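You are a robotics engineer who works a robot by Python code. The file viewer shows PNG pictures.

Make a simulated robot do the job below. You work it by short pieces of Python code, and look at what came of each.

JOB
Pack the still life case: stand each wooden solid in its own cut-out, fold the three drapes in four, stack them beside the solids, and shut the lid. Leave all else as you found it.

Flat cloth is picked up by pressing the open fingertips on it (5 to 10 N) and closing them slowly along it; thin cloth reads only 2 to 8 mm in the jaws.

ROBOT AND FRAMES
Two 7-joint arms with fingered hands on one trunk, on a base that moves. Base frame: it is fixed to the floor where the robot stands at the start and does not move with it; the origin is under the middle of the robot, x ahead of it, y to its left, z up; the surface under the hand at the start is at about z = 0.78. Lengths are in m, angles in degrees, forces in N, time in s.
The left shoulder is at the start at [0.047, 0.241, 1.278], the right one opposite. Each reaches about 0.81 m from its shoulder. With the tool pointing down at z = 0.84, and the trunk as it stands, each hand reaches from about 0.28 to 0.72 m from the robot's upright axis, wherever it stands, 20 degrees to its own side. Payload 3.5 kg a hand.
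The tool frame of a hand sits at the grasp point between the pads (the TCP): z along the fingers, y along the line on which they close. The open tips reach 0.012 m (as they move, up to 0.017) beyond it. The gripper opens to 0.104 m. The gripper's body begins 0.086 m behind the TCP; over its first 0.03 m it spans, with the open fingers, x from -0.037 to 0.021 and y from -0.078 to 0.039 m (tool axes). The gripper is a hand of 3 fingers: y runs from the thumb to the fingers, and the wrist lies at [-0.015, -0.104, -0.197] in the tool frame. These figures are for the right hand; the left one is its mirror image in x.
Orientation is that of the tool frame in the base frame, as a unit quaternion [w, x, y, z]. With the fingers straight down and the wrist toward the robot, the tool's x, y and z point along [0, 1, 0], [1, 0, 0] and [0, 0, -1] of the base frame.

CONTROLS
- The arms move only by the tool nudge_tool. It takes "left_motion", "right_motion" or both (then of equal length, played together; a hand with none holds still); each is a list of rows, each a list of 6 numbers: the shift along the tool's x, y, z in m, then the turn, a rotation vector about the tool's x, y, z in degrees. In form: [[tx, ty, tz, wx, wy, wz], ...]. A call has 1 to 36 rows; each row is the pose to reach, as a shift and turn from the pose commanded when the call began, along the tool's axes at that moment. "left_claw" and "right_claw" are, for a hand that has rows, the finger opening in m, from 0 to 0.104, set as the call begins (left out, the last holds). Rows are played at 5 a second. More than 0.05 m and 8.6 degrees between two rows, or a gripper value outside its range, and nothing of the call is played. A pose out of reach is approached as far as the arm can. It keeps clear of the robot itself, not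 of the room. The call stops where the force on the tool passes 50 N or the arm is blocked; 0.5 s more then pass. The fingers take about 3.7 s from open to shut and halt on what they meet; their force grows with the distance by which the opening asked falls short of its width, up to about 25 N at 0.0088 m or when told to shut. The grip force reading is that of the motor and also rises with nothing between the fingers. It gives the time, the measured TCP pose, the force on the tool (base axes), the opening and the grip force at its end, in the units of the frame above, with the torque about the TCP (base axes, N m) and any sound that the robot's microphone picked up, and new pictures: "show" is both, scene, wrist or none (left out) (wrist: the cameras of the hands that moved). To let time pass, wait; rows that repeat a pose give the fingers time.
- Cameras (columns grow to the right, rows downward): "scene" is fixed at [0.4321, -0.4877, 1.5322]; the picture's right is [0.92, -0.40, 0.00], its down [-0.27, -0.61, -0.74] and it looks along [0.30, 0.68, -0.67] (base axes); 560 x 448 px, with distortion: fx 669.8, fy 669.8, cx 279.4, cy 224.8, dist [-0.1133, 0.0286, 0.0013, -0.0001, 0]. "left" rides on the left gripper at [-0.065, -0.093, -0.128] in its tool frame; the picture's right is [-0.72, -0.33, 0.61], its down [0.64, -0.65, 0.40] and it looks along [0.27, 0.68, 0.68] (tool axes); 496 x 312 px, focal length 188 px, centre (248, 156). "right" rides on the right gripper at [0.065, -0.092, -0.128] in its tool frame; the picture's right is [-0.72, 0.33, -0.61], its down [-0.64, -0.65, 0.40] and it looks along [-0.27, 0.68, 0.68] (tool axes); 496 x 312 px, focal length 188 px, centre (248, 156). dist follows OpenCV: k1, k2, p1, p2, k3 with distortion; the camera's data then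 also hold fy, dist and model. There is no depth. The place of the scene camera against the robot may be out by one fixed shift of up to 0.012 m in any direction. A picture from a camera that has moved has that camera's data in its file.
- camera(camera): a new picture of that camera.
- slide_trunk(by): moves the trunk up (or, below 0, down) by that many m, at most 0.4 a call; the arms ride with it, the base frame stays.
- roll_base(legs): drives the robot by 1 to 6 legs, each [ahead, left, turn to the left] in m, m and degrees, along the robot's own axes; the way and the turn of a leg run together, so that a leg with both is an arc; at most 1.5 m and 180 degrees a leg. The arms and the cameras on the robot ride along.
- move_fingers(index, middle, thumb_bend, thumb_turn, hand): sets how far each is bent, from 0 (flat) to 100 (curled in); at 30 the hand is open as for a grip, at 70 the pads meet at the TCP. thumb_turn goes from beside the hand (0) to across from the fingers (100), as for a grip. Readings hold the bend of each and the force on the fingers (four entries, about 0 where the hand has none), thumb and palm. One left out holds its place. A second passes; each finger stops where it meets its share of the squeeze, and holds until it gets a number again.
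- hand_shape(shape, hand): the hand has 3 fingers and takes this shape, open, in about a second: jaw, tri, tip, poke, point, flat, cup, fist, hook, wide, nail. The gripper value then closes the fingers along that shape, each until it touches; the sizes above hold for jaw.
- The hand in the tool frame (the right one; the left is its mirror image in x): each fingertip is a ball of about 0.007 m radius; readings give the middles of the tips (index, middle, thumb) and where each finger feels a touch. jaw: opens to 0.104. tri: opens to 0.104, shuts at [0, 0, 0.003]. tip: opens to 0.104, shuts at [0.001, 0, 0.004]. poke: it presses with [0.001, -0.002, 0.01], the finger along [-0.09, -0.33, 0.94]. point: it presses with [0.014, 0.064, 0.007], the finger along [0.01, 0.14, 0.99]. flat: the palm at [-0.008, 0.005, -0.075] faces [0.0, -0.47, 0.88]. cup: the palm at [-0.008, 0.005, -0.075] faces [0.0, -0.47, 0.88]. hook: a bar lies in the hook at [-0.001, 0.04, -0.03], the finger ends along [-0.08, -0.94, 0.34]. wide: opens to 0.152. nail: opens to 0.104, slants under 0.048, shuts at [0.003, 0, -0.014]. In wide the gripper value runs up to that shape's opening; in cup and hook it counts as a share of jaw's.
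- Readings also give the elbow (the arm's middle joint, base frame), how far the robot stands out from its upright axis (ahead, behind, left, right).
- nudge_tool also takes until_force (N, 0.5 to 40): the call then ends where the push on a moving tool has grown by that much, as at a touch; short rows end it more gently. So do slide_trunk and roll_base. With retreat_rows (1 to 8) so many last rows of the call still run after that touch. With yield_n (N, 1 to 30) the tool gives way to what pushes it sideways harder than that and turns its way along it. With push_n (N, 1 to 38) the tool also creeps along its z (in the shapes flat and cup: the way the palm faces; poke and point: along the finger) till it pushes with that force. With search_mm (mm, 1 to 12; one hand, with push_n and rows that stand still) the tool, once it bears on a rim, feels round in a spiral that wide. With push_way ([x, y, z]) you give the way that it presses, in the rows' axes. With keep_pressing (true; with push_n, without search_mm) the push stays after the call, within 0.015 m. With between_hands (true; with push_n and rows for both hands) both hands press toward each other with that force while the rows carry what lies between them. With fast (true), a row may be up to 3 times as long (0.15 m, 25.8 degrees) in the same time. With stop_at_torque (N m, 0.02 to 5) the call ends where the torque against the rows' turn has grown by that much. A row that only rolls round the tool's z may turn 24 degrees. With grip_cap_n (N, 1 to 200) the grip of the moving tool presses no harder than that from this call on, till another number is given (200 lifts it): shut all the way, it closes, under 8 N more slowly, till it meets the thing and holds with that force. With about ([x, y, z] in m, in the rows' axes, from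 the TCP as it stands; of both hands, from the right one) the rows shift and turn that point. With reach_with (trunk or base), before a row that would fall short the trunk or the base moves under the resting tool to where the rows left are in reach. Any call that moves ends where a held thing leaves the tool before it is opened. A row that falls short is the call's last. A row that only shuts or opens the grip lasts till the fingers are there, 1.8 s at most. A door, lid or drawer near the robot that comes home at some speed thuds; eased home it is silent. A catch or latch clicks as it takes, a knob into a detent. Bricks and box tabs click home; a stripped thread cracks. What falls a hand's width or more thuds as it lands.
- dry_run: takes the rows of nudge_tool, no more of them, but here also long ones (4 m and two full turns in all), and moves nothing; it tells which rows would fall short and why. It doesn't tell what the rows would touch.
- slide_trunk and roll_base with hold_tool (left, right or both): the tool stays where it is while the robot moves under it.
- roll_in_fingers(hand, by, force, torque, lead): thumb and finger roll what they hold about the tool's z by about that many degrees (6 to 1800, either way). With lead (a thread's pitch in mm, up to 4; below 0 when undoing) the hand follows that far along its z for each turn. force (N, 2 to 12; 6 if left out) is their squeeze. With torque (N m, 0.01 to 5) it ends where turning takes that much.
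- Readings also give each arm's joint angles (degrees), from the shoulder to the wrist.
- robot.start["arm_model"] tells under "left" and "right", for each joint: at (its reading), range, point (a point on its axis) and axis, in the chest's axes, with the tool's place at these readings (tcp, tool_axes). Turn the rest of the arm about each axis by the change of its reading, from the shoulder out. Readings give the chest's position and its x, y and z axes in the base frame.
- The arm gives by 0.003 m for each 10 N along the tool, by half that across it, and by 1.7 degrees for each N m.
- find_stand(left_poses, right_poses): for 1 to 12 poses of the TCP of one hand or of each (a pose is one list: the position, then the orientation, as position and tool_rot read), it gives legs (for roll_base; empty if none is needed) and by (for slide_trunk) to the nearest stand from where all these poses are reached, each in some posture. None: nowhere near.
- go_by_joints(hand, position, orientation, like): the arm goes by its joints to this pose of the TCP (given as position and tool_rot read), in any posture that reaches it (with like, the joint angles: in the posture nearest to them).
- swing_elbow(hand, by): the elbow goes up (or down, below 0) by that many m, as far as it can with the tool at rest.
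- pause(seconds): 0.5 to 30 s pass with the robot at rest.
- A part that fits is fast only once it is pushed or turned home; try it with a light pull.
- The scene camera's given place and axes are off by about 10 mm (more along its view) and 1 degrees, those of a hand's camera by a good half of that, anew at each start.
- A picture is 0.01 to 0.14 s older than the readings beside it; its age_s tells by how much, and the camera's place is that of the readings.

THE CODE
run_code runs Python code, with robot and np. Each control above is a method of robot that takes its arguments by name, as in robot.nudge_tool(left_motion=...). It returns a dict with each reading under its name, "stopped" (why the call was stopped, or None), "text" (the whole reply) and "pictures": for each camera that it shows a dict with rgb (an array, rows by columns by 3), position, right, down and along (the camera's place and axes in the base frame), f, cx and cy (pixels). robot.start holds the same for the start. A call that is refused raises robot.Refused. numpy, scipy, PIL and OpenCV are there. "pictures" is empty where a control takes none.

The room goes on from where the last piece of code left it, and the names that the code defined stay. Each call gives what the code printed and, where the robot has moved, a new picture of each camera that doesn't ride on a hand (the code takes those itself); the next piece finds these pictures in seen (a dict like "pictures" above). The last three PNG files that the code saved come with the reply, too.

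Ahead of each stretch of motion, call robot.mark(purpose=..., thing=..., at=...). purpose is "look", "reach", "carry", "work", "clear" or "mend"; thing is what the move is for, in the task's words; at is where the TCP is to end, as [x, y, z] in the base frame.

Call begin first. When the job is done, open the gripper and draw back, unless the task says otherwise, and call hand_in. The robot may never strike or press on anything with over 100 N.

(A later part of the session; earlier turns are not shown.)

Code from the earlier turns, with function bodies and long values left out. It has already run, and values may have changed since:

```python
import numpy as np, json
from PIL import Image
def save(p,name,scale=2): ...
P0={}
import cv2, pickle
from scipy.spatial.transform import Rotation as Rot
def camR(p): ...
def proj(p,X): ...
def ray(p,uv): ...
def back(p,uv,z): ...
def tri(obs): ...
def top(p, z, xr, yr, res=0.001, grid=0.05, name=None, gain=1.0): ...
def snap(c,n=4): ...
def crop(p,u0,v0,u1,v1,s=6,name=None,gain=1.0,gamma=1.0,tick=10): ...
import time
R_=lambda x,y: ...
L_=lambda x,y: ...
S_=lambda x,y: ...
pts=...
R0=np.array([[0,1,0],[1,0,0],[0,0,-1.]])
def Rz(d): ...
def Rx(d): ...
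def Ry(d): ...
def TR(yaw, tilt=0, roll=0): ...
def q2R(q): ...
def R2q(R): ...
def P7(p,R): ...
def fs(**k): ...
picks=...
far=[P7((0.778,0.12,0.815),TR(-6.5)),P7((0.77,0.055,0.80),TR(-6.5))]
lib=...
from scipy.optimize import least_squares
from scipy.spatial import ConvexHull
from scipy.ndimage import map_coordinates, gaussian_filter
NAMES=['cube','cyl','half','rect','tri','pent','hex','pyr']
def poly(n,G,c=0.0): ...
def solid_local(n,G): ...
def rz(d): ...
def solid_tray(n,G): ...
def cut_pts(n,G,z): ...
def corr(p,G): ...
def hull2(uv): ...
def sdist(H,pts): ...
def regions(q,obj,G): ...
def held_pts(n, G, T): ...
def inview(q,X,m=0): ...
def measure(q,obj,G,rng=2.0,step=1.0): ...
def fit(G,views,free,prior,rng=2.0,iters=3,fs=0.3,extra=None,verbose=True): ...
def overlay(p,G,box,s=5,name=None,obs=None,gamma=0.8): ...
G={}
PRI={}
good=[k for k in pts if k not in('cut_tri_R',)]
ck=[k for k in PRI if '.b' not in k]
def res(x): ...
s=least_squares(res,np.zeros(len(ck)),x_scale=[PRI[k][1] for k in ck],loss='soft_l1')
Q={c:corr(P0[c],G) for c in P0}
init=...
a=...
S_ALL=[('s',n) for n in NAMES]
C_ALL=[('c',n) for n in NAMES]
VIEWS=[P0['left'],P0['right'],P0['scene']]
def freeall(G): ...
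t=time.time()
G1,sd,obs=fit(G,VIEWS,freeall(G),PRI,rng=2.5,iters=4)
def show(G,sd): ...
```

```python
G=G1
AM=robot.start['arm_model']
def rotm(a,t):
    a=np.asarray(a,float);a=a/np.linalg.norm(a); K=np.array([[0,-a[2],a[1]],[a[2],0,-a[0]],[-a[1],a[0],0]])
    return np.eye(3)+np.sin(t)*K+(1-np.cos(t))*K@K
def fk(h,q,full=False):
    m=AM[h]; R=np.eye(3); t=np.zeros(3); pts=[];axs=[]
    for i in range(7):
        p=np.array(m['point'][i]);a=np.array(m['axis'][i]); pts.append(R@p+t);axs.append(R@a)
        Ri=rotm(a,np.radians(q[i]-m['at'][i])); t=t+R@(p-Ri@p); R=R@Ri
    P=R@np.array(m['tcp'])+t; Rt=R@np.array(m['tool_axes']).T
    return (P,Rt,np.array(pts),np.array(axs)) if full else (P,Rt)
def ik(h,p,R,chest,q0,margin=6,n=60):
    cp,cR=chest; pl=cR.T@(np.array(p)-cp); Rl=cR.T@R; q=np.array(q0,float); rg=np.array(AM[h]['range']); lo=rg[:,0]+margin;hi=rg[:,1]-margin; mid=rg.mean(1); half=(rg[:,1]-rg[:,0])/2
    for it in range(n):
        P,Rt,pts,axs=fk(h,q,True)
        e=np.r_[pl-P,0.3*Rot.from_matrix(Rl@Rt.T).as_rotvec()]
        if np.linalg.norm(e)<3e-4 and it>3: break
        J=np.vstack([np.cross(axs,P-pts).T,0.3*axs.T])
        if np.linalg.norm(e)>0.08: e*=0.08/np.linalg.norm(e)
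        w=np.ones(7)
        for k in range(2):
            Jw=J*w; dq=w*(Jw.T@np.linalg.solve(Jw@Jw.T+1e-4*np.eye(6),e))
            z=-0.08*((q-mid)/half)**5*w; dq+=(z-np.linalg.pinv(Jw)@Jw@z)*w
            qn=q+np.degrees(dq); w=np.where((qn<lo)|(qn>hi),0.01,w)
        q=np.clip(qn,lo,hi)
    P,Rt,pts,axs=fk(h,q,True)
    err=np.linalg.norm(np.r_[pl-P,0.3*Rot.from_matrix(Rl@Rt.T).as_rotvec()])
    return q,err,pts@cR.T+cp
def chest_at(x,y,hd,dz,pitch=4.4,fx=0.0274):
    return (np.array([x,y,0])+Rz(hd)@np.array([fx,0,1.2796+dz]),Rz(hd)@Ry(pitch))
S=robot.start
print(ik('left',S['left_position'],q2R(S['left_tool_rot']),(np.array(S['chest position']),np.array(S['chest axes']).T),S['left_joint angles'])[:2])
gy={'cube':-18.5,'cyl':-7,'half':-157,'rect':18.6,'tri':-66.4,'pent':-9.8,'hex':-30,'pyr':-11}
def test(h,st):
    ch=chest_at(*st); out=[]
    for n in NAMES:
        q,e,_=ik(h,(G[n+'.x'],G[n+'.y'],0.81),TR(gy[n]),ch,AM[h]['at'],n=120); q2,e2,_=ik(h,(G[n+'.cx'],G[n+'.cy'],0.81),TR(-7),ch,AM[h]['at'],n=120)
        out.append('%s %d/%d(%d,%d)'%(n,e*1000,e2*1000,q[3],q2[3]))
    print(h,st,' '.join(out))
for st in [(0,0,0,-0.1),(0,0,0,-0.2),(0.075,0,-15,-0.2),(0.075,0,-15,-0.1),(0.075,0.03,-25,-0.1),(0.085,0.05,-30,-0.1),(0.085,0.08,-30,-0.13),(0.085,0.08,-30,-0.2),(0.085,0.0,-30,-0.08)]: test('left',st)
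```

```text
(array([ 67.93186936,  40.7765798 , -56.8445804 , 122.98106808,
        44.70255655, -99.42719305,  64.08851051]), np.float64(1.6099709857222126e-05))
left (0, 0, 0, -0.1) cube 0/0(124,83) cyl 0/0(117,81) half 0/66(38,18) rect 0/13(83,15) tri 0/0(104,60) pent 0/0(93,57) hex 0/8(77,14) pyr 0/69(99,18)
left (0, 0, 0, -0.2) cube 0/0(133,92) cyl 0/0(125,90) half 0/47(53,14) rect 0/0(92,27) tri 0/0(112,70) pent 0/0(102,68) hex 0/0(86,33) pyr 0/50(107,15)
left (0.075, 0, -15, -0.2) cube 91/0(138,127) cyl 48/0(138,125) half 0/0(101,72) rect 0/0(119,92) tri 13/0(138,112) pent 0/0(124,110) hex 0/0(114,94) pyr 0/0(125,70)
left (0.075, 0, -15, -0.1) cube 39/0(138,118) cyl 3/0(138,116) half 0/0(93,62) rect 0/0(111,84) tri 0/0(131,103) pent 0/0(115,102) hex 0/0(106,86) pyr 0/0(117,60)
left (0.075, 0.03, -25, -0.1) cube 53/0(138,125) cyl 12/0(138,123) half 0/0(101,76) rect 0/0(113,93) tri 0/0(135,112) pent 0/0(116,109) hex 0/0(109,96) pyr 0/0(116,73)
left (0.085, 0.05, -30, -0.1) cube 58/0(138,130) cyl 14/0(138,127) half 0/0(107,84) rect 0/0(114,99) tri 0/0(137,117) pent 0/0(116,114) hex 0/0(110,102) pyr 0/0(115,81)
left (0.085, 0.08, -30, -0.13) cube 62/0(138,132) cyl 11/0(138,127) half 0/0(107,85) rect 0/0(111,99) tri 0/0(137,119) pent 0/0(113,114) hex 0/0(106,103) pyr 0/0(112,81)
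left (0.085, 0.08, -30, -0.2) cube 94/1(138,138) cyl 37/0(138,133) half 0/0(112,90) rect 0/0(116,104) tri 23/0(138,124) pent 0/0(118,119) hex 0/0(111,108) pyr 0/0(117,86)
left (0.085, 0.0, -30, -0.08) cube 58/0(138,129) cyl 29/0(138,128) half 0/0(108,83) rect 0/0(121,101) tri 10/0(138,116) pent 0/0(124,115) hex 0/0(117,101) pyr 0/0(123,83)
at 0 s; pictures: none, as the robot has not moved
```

```python
def marg(h,st):
    ch=chest_at(*st); qs=[];es=[]
    for n in ['cube','tri','half','pyr','cyl']:
        q,e,_=ik(h,(G[n+'.x'],G[n+'.y'],0.81),TR(gy[n]),ch,AM[h]['at'],n=100,margin=3); qs.append(q);es.append(e)
    q,e,_=ik(h,(G['cube.x'],G['cube.y'],0.87),TR(gy['cube']),ch,AM[h]['at'],n=100,margin=3); qs.append(q);es.append(e)
    for n in ['half','pyr']:
        q,e,_=ik(h,(G[n+'.cx'],G[n+'.cy'],0.80),TR(-7),ch,AM[h]['at'],n=100,margin=3); qs.append(q);es.append(e)
    return np.array(qs),np.array(es)
for st in [(0.075,0,-15,0),(0.075,0,-15,-0.04),(0.05,0,-15,-0.05),(0.05,0,-15,-0.08),(0.06,0.03,-20,-0.03),(0.07,0.05,-25,0.0),(0.075,0.0,-30,0.0),(0.075,-0.05,-15,0),(0.07,-0.1,-7,-0.05),(0.06,0.08,-25,-0.03)]:
    qs,es=marg('left',st); print(st,(es*1000).round(),qs[:,3].round())
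qs,es=marg('left',(0.07,0.05,-25,0.0)); print(qs.round())
```

```text
(0.075, 0, -15, 0) [0. 0. 0. 0. 0. 0. 0. 0.] [128. 115.  78. 102. 122. 140.  35.  31.]
(0.075, 0, -15, -0.04) [ 0.  0.  0.  0.  0. 26.  0.  0.] [136. 122.  85. 109. 129. 141.  49.  46.]
(0.05, 0, -15, -0.05) [ 0.  0.  0.  0.  0. 18.  0.  0.] [135. 120.  80. 109. 128. 141.  36.  32.]
(0.05, 0, -15, -0.08) [ 0.  0.  0.  0.  0. 37.  0.  0.] [140. 125.  84. 113. 133. 141.  45.  42.]
(0.06, 0.03, -20, -0.03) [ 0.  0.  0.  0.  0. 12.  0.  0.] [133. 119.  83. 103. 125. 141.  46.  42.]
(0.07, 0.05, -25, 0.0) [0. 0. 0. 0. 0. 0. 0. 0.] [129. 116.  84.  97. 121. 140.  51.  47.]
(0.075, 0.0, -30, 0.0) [ 0.  0.  0.  0.  0. 24.  0.  0.] [134. 125.  94. 110. 129. 141.  64.  64.]
(0.075, -0.05, -15, 0) [0. 0. 0. 0. 0. 5. 0. 0.] [130. 119.  82. 111. 126. 141.  39.  40.]
(0.07, -0.1, -7, -0.05) [ 0.  0.  0.  0.  0. 23.  0.  0.] [136. 125.  82. 124. 135. 141.  29.  36.]
(0.06, 0.08, -25, -0.03) [0. 0. 0. 0. 0. 2. 0. 0.] [131. 117.  83.  95. 121. 141.  51.  44.]
[[  23.   49.  -83.  129.  -13.  -83.   93.]
 [  36.   41.  -82.  116.   12.  -53.   45.]
 [  51.   40.  -76.   84.   97.  -73.  -99.]
 [  38.    5.  -91.   97.   -3. -100.  102.]
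 [  30.   34.  -85.  121.   -8.  -96.  101.]
 [  28.   51.  -82.  140.   -8.  -92.   91.]
 [  51.   33.  -61.   51.   31.  -41.   50.]
 [  54.   24.  -63.   47.   27.  -44.   54.]]
at 0 s; pictures: none, as the robot has not moved
```

```python
Q={c:corr(P0[c],G) for c in P0}
rp=np.array([(0,283.5),(10,285.5),(20,290),(30,297.5),(41,311.5)]);lp=np.array([(495,296.5),(485,298.5),(477,303),(468.5,311.5)])
for z in [0.1,0.2,0.3,0.4,0.5,0.6,0.7]:
    A=back(Q['right'],rp,z)[:,:2];B=back(Q['left'],lp,z)[:,:2]
    print(z,A.round(3).tolist(),B.round(3).tolist())
print(back(Q['right'],np.array([(0,271.5),(58,311),(112,311),(147,267)]),0.771))
print(back(Q['left'],np.array([(402,311),(495,287),(167,311),(169,200)]),0.771))
print(back(Q['scene'],np.array([(48.5,350),(52.5,447),(43,121),(309,78)]),0.771))
```

```text
0.1 [[0.236, 0.057], [0.241, 0.03], [0.24, -0.004], [0.233, -0.046], [0.213, -0.106]] [[0.233, -0.028], [0.237, -0.001], [0.235, 0.028], [0.225, 0.067]]
0.2 [[0.247, 0.042], [0.252, 0.018], [0.251, -0.013], [0.245, -0.051], [0.226, -0.106]] [[0.246, -0.016], [0.25, 0.008], [0.248, 0.034], [0.239, 0.07]]
0.3 [[0.258, 0.028], [0.262, 0.006], [0.262, -0.022], [0.256, -0.056], [0.24, -0.106]] [[0.26, -0.005], [0.263, 0.017], [0.261, 0.041], [0.253, 0.073]]
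0.4 [[0.27, 0.013], [0.273, -0.006], [0.273, -0.031], [0.268, -0.062], [0.253, -0.106]] [[0.273, 0.007], [0.276, 0.026], [0.274, 0.047], [0.267, 0.076]]
0.5 [[0.281, -0.001], [0.284, -0.018], [0.284, -0.04], [0.279, -0.067], [0.266, -0.106]] [[0.286, 0.018], [0.289, 0.035], [0.287, 0.053], [0.281, 0.079]]
0.6 [[0.292, -0.015], [0.295, -0.03], [0.294, -0.049], [0.29, -0.072], [0.279, -0.106]] [[0.299, 0.029], [0.302, 0.044], [0.3, 0.06], [0.295, 0.082]]
0.7 [[0.303, -0.03], [0.305, -0.042], [0.305, -0.058], [0.302, -0.078], [0.292, -0.106]] [[0.312, 0.041], [0.314, 0.053], [0.313, 0.066], [0.308, 0.084]]
[[ 0.32140382 -0.02793477  0.771     ]
 [ 0.30846208 -0.12387809  0.771     ]
 [ 0.33175461 -0.19170811  0.771     ]
 [ 0.40581692 -0.20045765  0.771     ]]
[[0.34397801 0.15934597 0.771     ]
 [0.32949669 0.0400269  0.771     ]
 [0.5491557  0.75662778 0.771     ]
 [0.95497775 0.72024933 0.771     ]]
[[0.34703817 0.17115708 0.771     ]
 [0.32596459 0.01507671 0.771     ]
 [0.42762128 0.7726894  0.771     ]
 [1.00535194 0.70443977 0.771     ]]
at 0 s; pictures: none, as the robot has not moved
```

```python
ST={}
LOG=[]
def upd(r):
    for k,v in r.items():
        if k not in('pictures',): ST[k]=v
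    LOG.append({k:v for k,v in r.items() if k!='pictures'})
    return r
upd(robot.start)
def pose(h): return np.array(ST[h+'_position'],float),q2R(ST[h+'_tool_rot'])
robot.mark(purpose='reach',thing='wooden solids',at=[0.57,0.01,1.09])
r=upd(robot.roll_base(legs=[[0.056,0.074,-25]])); print(r['text'])
def newview(c,objs,n=4,add=True):
    p=snap(c,n); p['objs']=list(objs); p['T']={h:pose(h) for h in('left','right')}
    if add:
        p['vid']=len(VIEWS); VIEWS.append(p)
        if c!='scene':
            for i in range(3):
                G['v%d.t%d'%(p['vid'],i)]=0.;G['v%d.r%d'%(p['vid'],i)]=0.
                PRI['v%d.t%d'%(p['vid'],i)]=(0,0.0004);PRI['v%d.r%d'%(p['vid'],i)]=(0,0.06)
    return p
pl=newview('left',S_ALL+C_ALL);pr=newview('right',S_ALL+C_ALL)
overlay(pl,G,(0,0,496,312),3,'a.png');overlay(pr,G,(0,0,496,312),3,'b.png');
```

```text
clock: 2.0
left_position: [0.568, 0.0041, 1.0905]
left_tool_rot: [0.0, 0.845, 0.534, 0.0]
left_contact_force: [1.1, -0.2, -0.1]
left_wrist_torque: [0.01, 0.15, -0.02]
left_width: 0.1036
left_grasp_force: 0.1
left_shape: jaw
left_bend: [30.0, 30.0, 30.0, 97.0]
left_finger forces: [0.0, 0.0, 0.0, 0.0, 0.0, 0.0]
left_fingertips: [[-0.0057, 0.0579, 0.0029], [0.0115, 0.0588, 0.0036], [-0.0007, -0.0594, 0.0019]]
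left_joint angles: [66.5, 40.0, -55.0, 123.0, 43.9, -100.4, 63.0]
left_elbow: [0.495, 0.319, 1.177]
right_position: [0.4058, -0.2879, 1.1023]
right_tool_rot: [0.0, 0.845, 0.535, 0.0]
right_contact_force: [-0.1, 0.2, 0.1]
right_wrist_torque: [-0.03, -0.01, 0.0]
right_width: 0.1036
right_grasp_force: 0.1
right_shape: jaw
right_bend: [30.0, 30.0, 30.0, 97.0]
right_finger forces: [0.2, 0.0, 0.0, 0.0, 0.0, 0.0]
right_fingertips: [[0.0058, 0.0581, 0.0031], [-0.0108, 0.0586, 0.004], [-0.0001, -0.0592, 0.0015]]
right_joint angles: [70.3, 44.1, -57.6, 128.1, -131.6, 100.8, -112.7]
right_elbow: [0.126, -0.446, 1.197]
trunk travel left (down, up): [-0.374, 0.38]
robot x, y, heading: [0.0681, 0.0576, -25.4]
stands out: [0.55, 0.24, 0.49, 0.51]
chest position: [0.095, 0.0479, 1.2796]
chest axes: [[0.9011, -0.4269, -0.0763], [0.4281, 0.9037, 0.0], [0.069, -0.0327, 0.9971]]
at 2 s; pictures: scene, a.png, b.png
```

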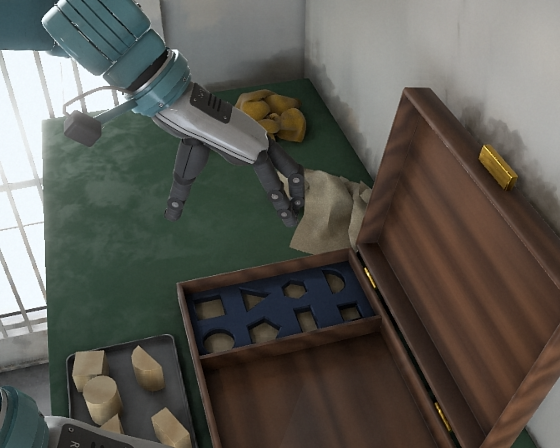

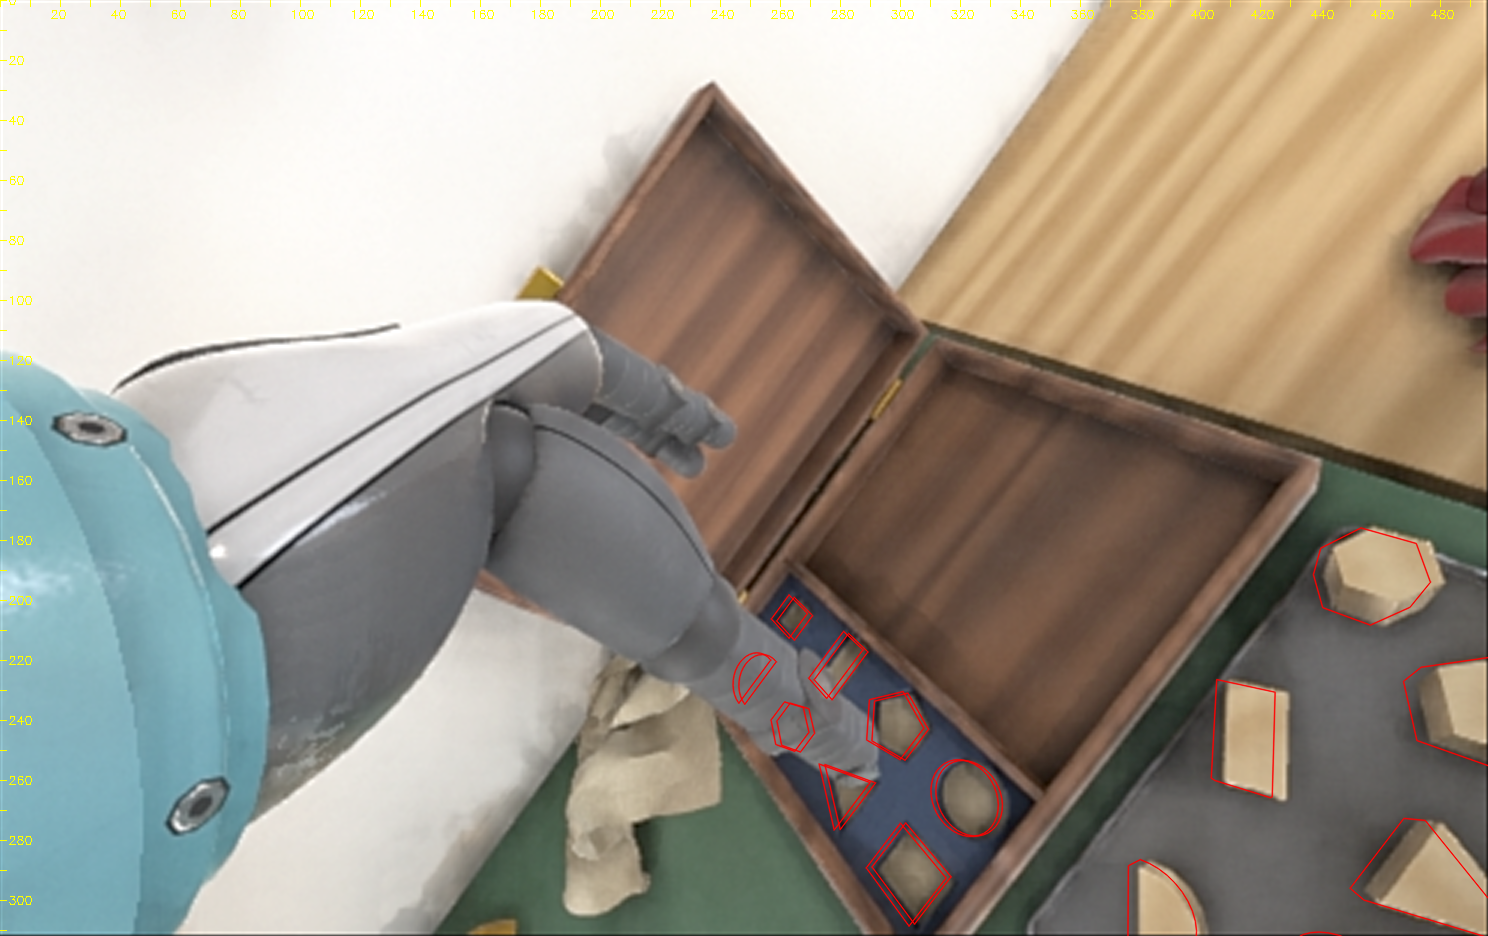

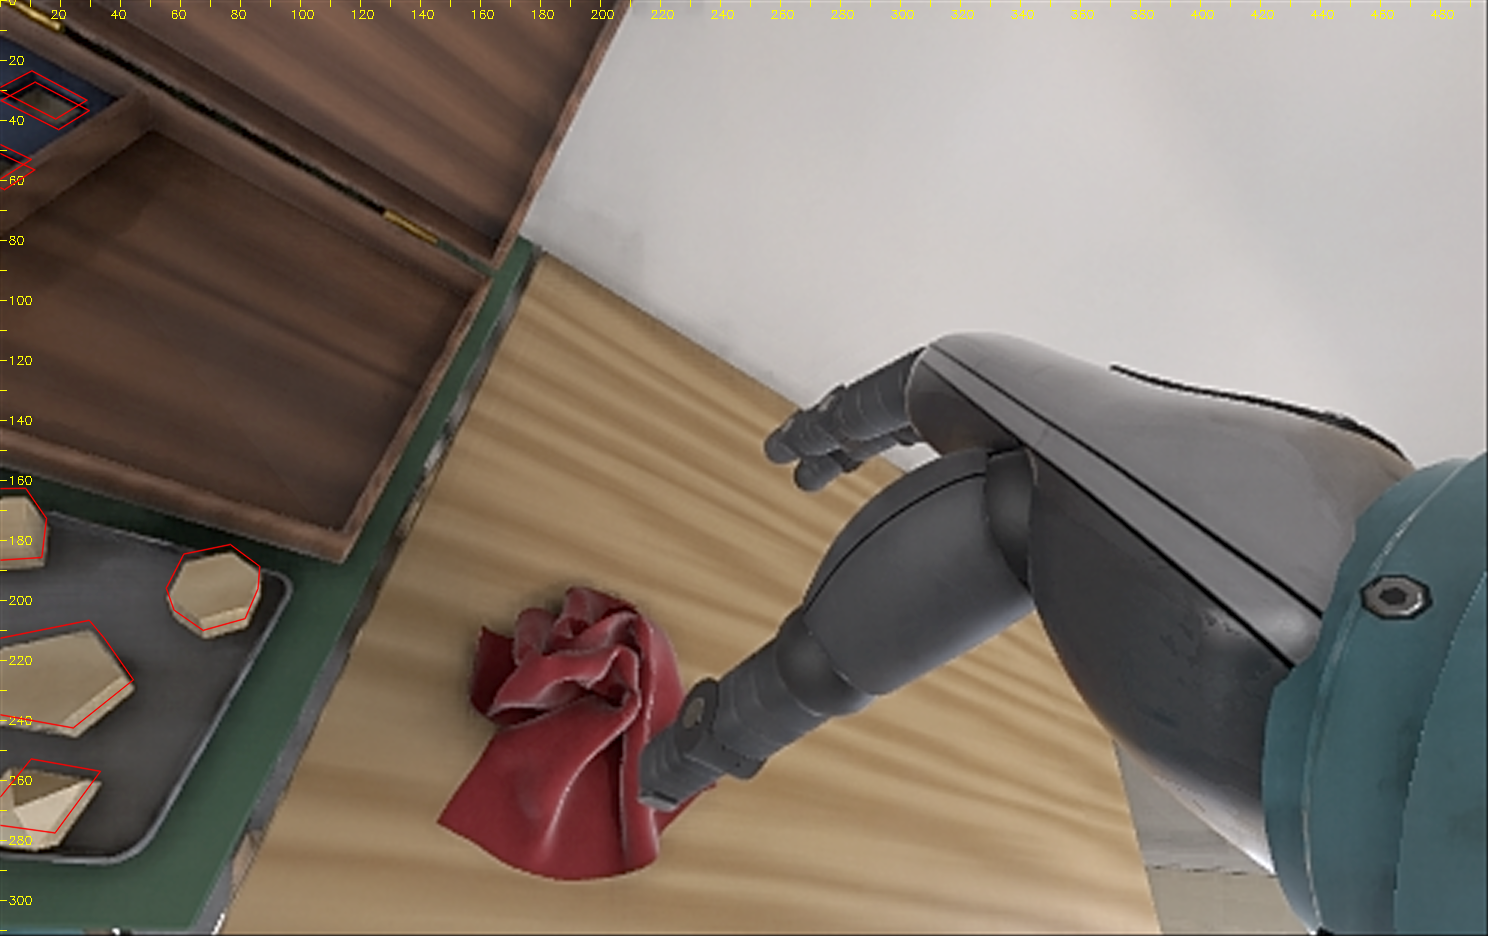

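```python
_corr0=corr
def corr(p,G):
    q=_corr0(p,G)
    if p.get('old') and 'ox' in G:
        R=rz(G['oyaw']); q['position']=R@q['position']+[G['ox'],G['oy'],0]
        for k in('right','down','along'): q[k]=R@q[k]
    return q
P0['left']['old']=True;P0['right']['old']=True
G.update(ox=0.,oy=0.,oyaw=0.);PRI.update(ox=(0,0.001),oy=(0,0.001),oyaw=(0,0.1))
pl['objs']=[('s',n) for n in ['half','rect','tri','pent','hex']]+[('c',n) for n in ['cube','cyl','pent','pyr']]
pr['objs']=[('s',n) for n in ['rect','pent','hex']]+[('c','pyr')]
P0['right']['objs']=[o for o in P0['right']['objs'] if o!=('s','pyr')]
ps=newview('scene',[('s',n) for n in ['half','rect','cube','cyl']]+C_ALL,6)
G1,sd,obs=fit(G,VIEWS,freeall(G),PRI,rng=4.5,iters=3,fs=1.5)
G1,sd,obs=fit(G1,VIEWS,freeall(G),PRI,rng=2,iters=3)
show(G1,sd)
print({k:round(G1[k]*(1000 if '.t' in k else 1),3) for k in G1 if k[0]=='v'})
overlay(pl,G1,(250,160,496,312),6,'a.png',obs);overlay(pr,G1,(0,150,120,312),8,'b.png',obs);overlay(ps,G1,(60,250,380,448),4,'c.png',obs);
```

```text
it 0 n 2989 med 0.096 rms 0.247
it 1 n 3071 med 0.099 rms 0.247
it 2 n 3067 med 0.1 rms 0.249
it 0 n 3123 med 0.096 rms 0.203
it 1 n 3135 med 0.099 rms 0.201
it 2 n 3139 med 0.096 rms 0.202
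left t0=-4.24(2.01) r0=0.12(0.13) t1=8.92(1.47) r1=-0.19(0.11) t2=0.89(2.01) r2=-0.11(0.14) bs=0.21(0.07) bc=0.07(0.07)
right t0=-3.41(1.73) r0=0.22(0.14) t1=-2.41(1.60) r1=0.29(0.11) t2=-2.57(1.87) r2=-0.23(0.14) bs=0.07(0.07) bc=0.07(0.08)
scene t0=-12.27(2.42) r0=0.36(0.10) t1=-1.91(2.54) r1=0.24(0.14) t2=-0.52(2.94) r2=-0.12(0.15) bs=0.01(0.08) bc=-0.10(0.10)
cube x=393.22(1.30) y=103.08(1.37) yaw=-18.70(0.45) a=38.91(0.29) cx=579.17(2.03) cy=154.06(1.81) h=38.50(0.56)
cyl x=398.45(1.25) y=46.44(1.19) a=21.42(0.14) cx=570.38(1.93) cy=89.01(1.59) h=49.84(0.67)
half x=460.45(1.48) y=71.74(1.35) yaw=-157.12(0.35) a=24.15(0.19) cx=774.86(2.88) cy=128.48(2.14) h=46.37(0.53) b=24.23(0.27)
rect x=466.27(1.44) y=-33.02(1.12) yaw=18.52(0.24) a=22.41(0.21) cx=700.59(2.50) cy=72.25(1.83) h=44.37(0.50) b=48.75(0.34)
tri x=396.59(1.20) y=-14.35(1.05) yaw=-66.49(0.30) a=24.43(0.20) cx=644.20(2.30) cy=145.61(1.90) h=48.63(0.64)
pent x=402.09(1.20) y=-94.75(0.98) yaw=-10.05(0.55) a=23.51(0.17) cx=635.63(2.21) cy=80.70(1.69) h=45.42(1.11)
hex x=453.94(1.39) y=-136.77(1.08) yaw=29.92(0.90) a=18.96(0.17) cx=708.98(2.58) cy=137.05(2.01) h=49.33(0.82)
pyr x=355.79(10.00) y=-114.15(10.00) yaw=-11.04(5.00) a=26.49(0.37) cx=765.66(2.80) cy=63.78(1.96) h=45.00(8.00)
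glob ztray=770.23(3.21) ztop=781.56(3.21) depth=9.31(0.49) clr=0.94(0.18) cyaw=-7.61(0.39) ox=0.00(1.00) oy=0.00(1.00) oyaw=0.00(0.10)
{'v3.t0': np.float64(0.071), 'v3.r0': np.float64(-0.001), 'v3.t1': np.float64(0.008), 'v3.r1': np.float64(0.009), 'v3.t2': np.float64(-0.05), 'v3.r2': np.float64(0.021), 'v4.t0': np.float64(0.284), 'v4.r0': np.float64(-0.012), 'v4.t1': np.float64(0.1), 'v4.r1': np.float64(0.037), 'v4.t2': np.float64(-0.006), 'v4.r2': np.float64(-0.007)}
at 2 s; pictures: a.png, b.png, c.png
```

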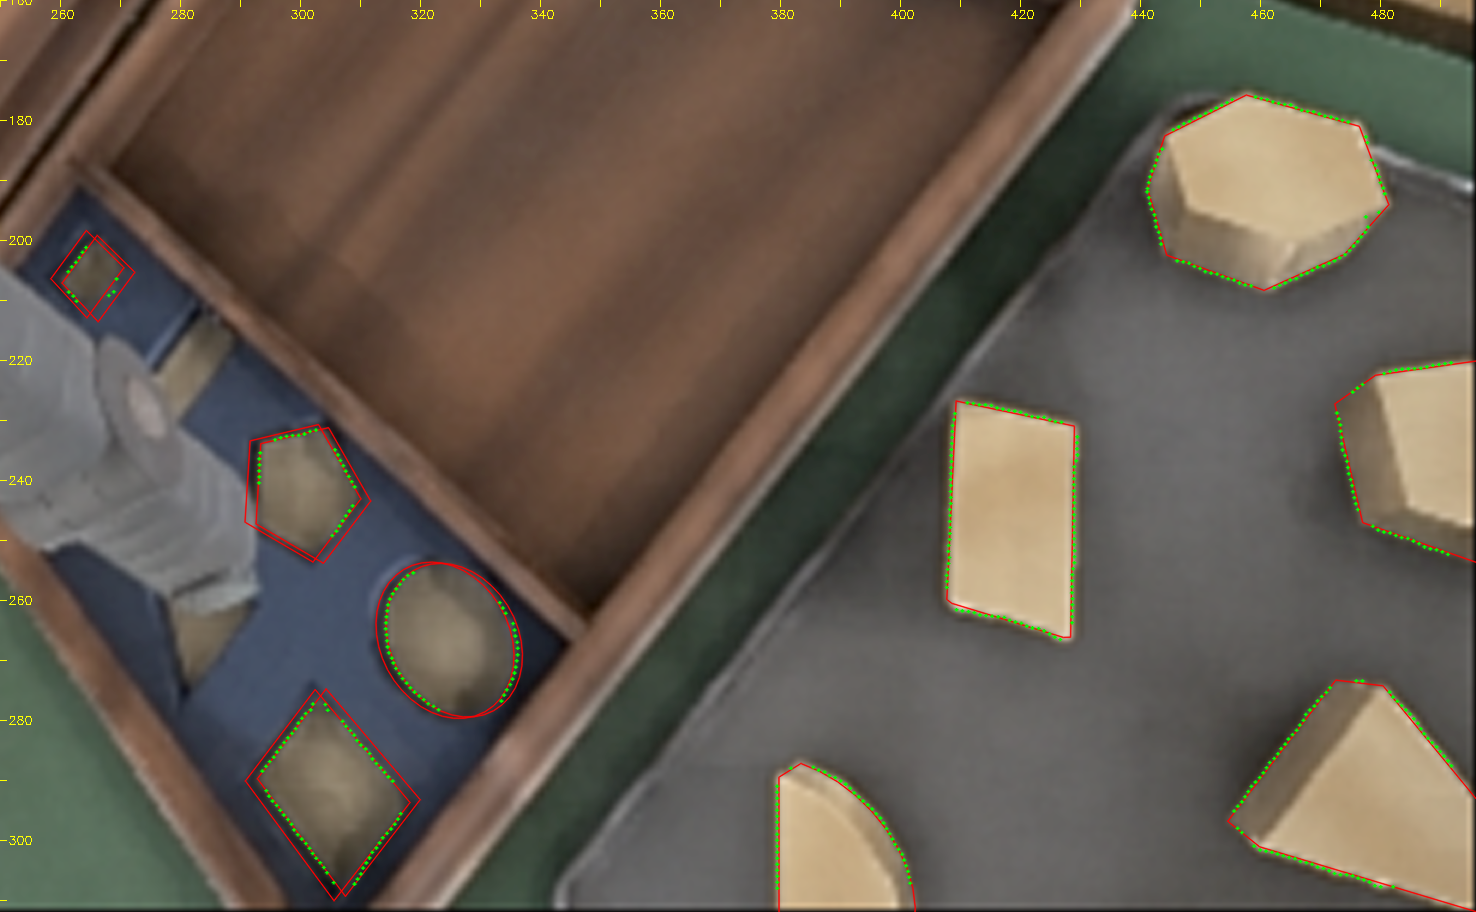

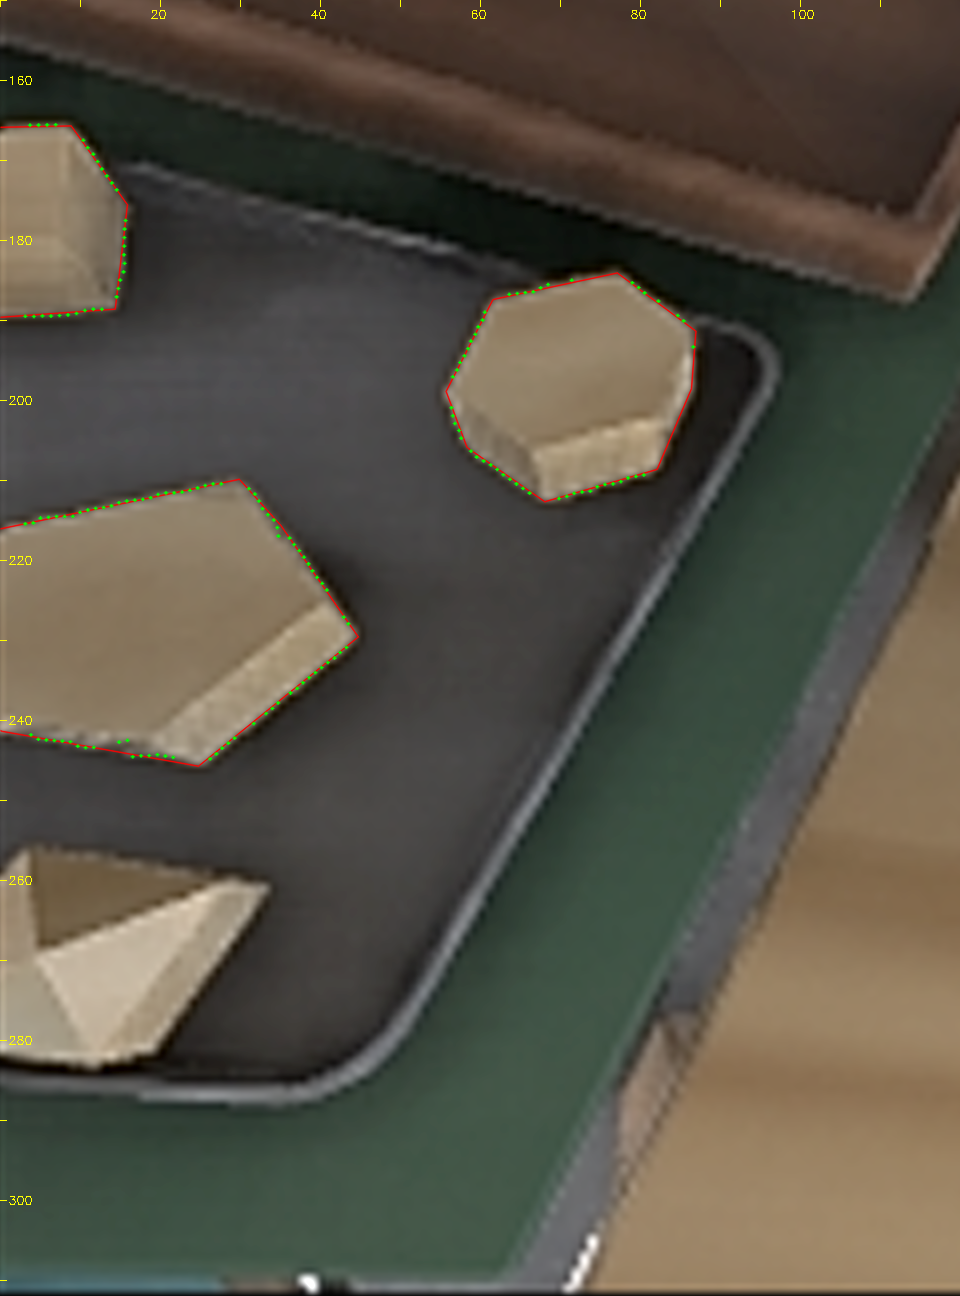

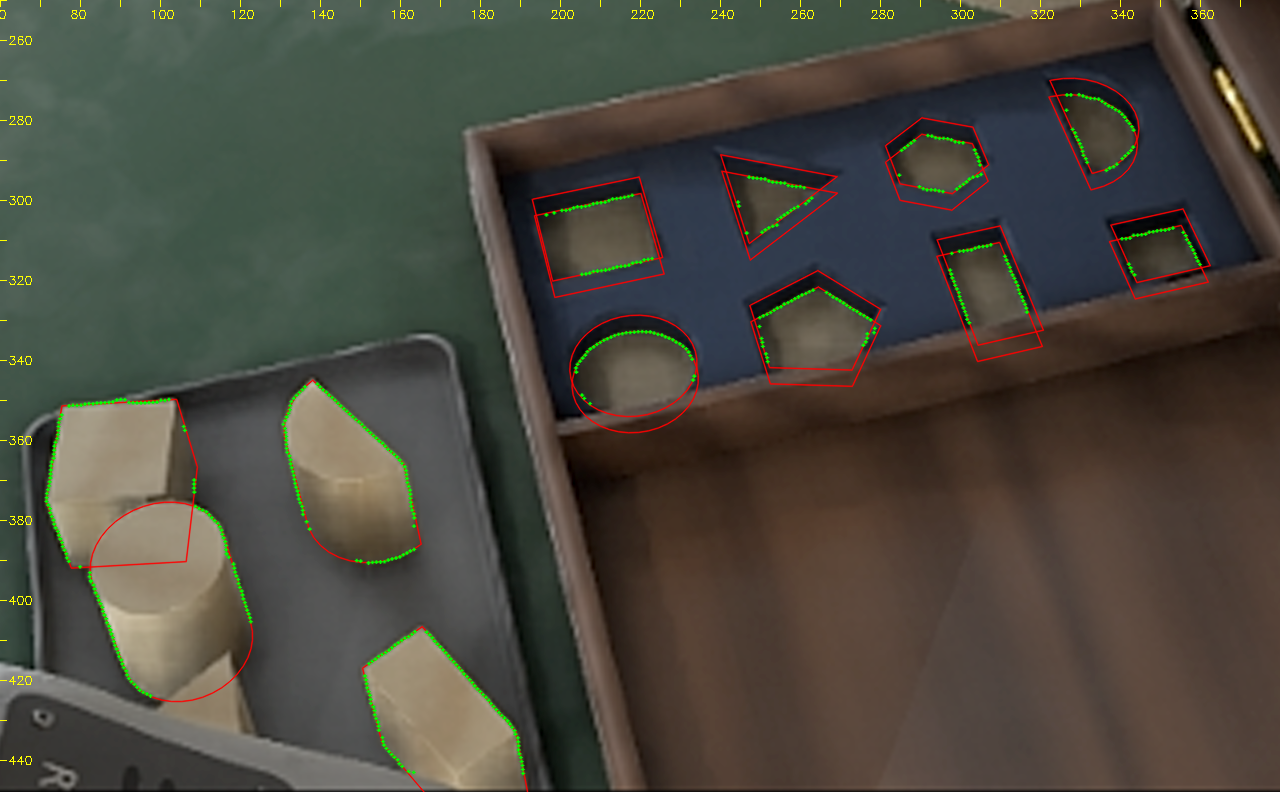

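```python
def tips_overlay(p,G,h,tips,box,s,name=None):
    q=corr(p,G); o=crop(p,*box,s,None,gamma=0.8); T=p['T'][h]
    for t in tips:
        X=T[0]+T[1]@np.array(t); d=X-q['position']; d/=np.linalg.norm(d); a=np.cross(d,[0,0,1]);a/=np.linalg.norm(a);b=np.cross(d,a)
        th=np.linspace(0,2*np.pi,40); C=X+0.007*(np.cos(th)[:,None]*a+np.sin(th)[:,None]*b)
        cv2.polylines(o,[((proj(q,C)-box[:2])*s*16).astype(np.int32)],True,(255,0,0),1,cv2.LINE_AA,4)
    if name: Image.fromarray(o).save(name)
    return o
A=[]
for g in (G,G1):
    A.append(np.hstack([tips_overlay(pl,g,'left',ST['left_fingertips'],(190,110,310,280),4),tips_overlay(pr,g,'right',ST['right_fingertips'],(190,110,310,280),4),tips_overlay(ps,g,'left',ST['left_fingertips'],(150,100,320,270),4)]))
Image.fromarray(np.vstack(A)).save('a.png')
```

```text
at 2 s; pictures: a.png
```

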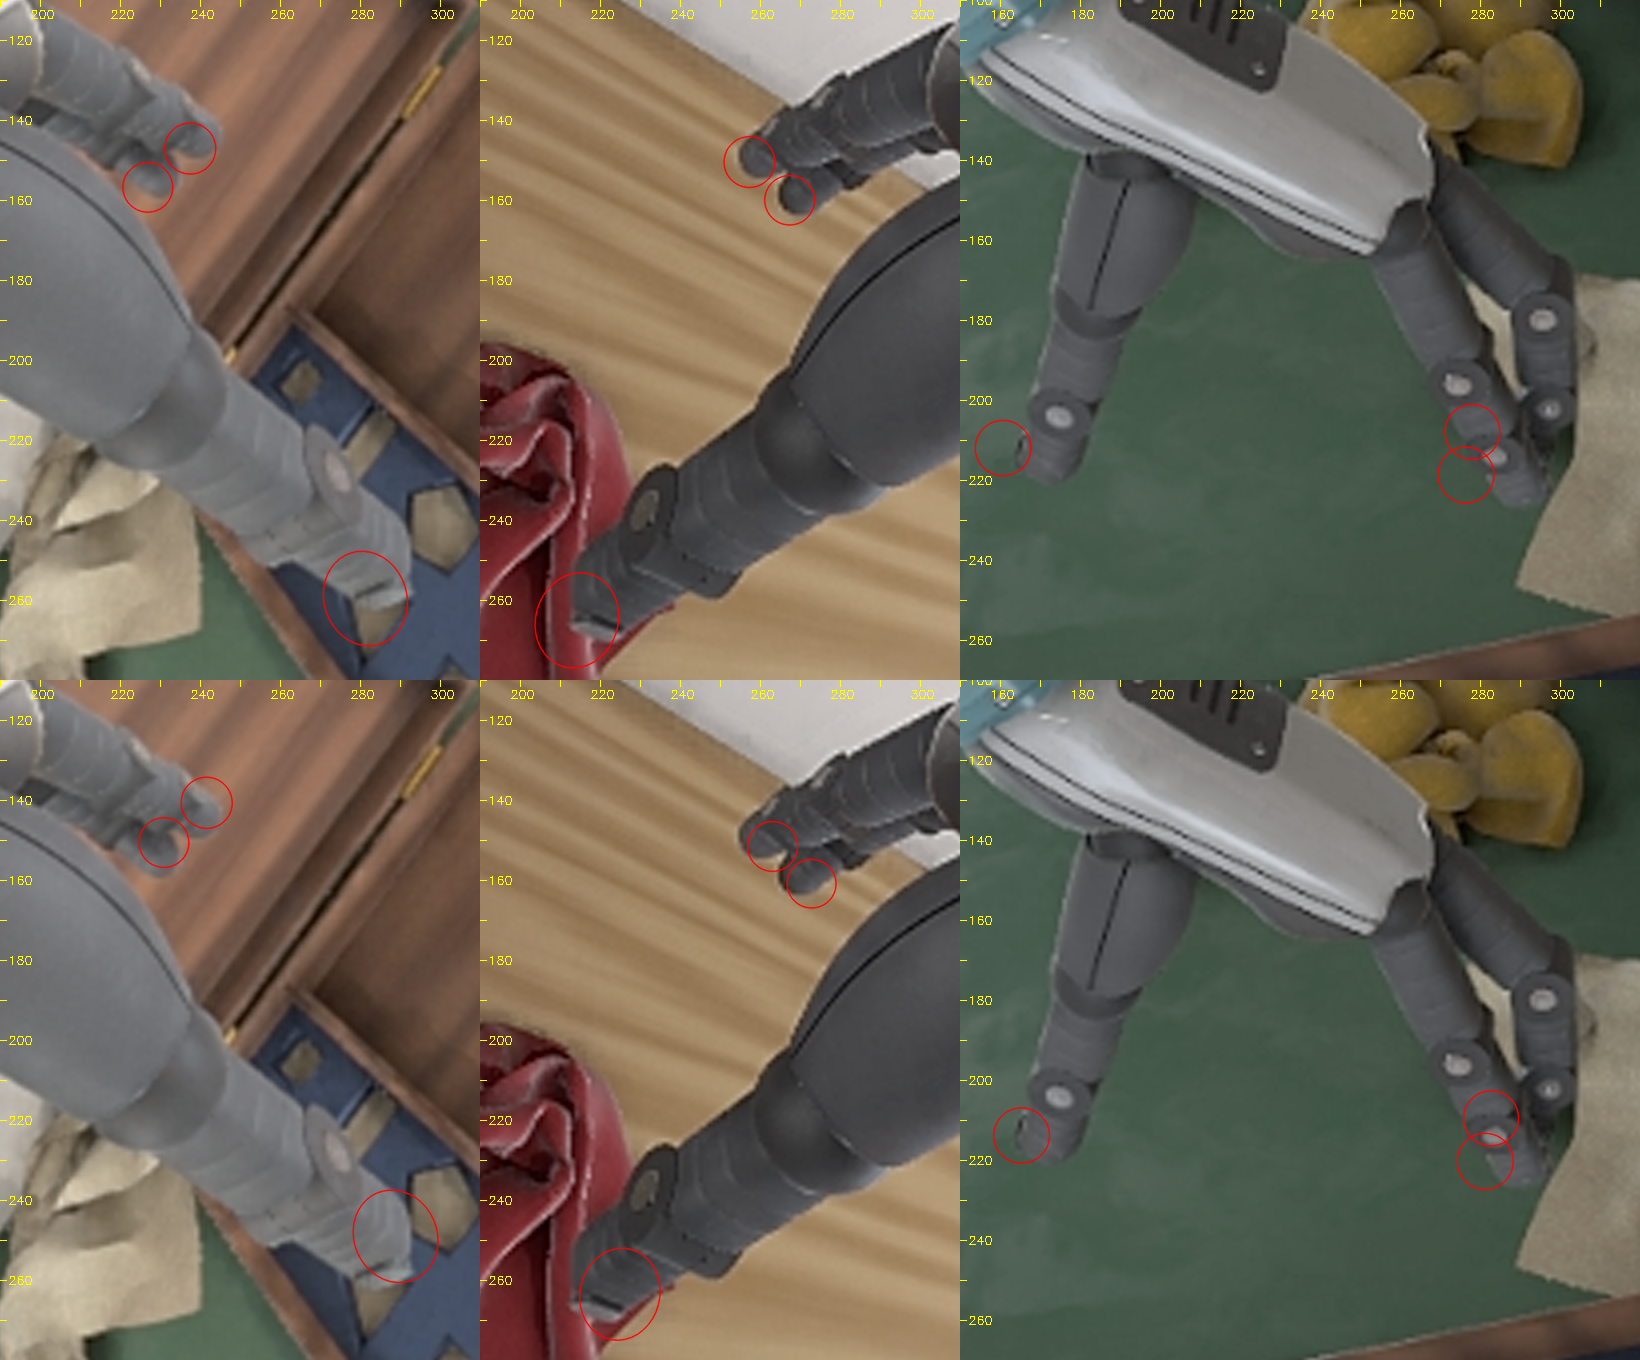

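```python
S=robot.start
for c in P0: P0[c]['T']={h:(np.array(S[h+'_position']),q2R(S[h+'_tool_rot'])) for h in('left','right')}
a=np.hstack([tips_overlay(P0['scene'],G1,'left',S['left_fingertips'],(30,110,180,190),8)])
b=np.hstack([tips_overlay(P0['scene'],G1,'right',S['right_fingertips'],(70,380,130,430),8),tips_overlay(P0['scene'],G1,'right',S['right_fingertips'],(200,335,290,385),8)])
c=tips_overlay(ps,G1,'left',S['left_fingertips'],(155,190,305,235),8)
Image.fromarray(np.vstack([a,b,c])).save('a.png')
a=np.hstack([crop(pl,215,130,255,165,12,tick=5),crop(pr,245,135,285,170,12,tick=5)]);b=np.hstack([crop(pl,260,230,300,270,12,tick=5),crop(pr,205,235,245,275,12,tick=5)])
Image.fromarray(np.vstack([a,b])).save('b.png')
```

```text
at 2 s; pictures: a.png, b.png
```

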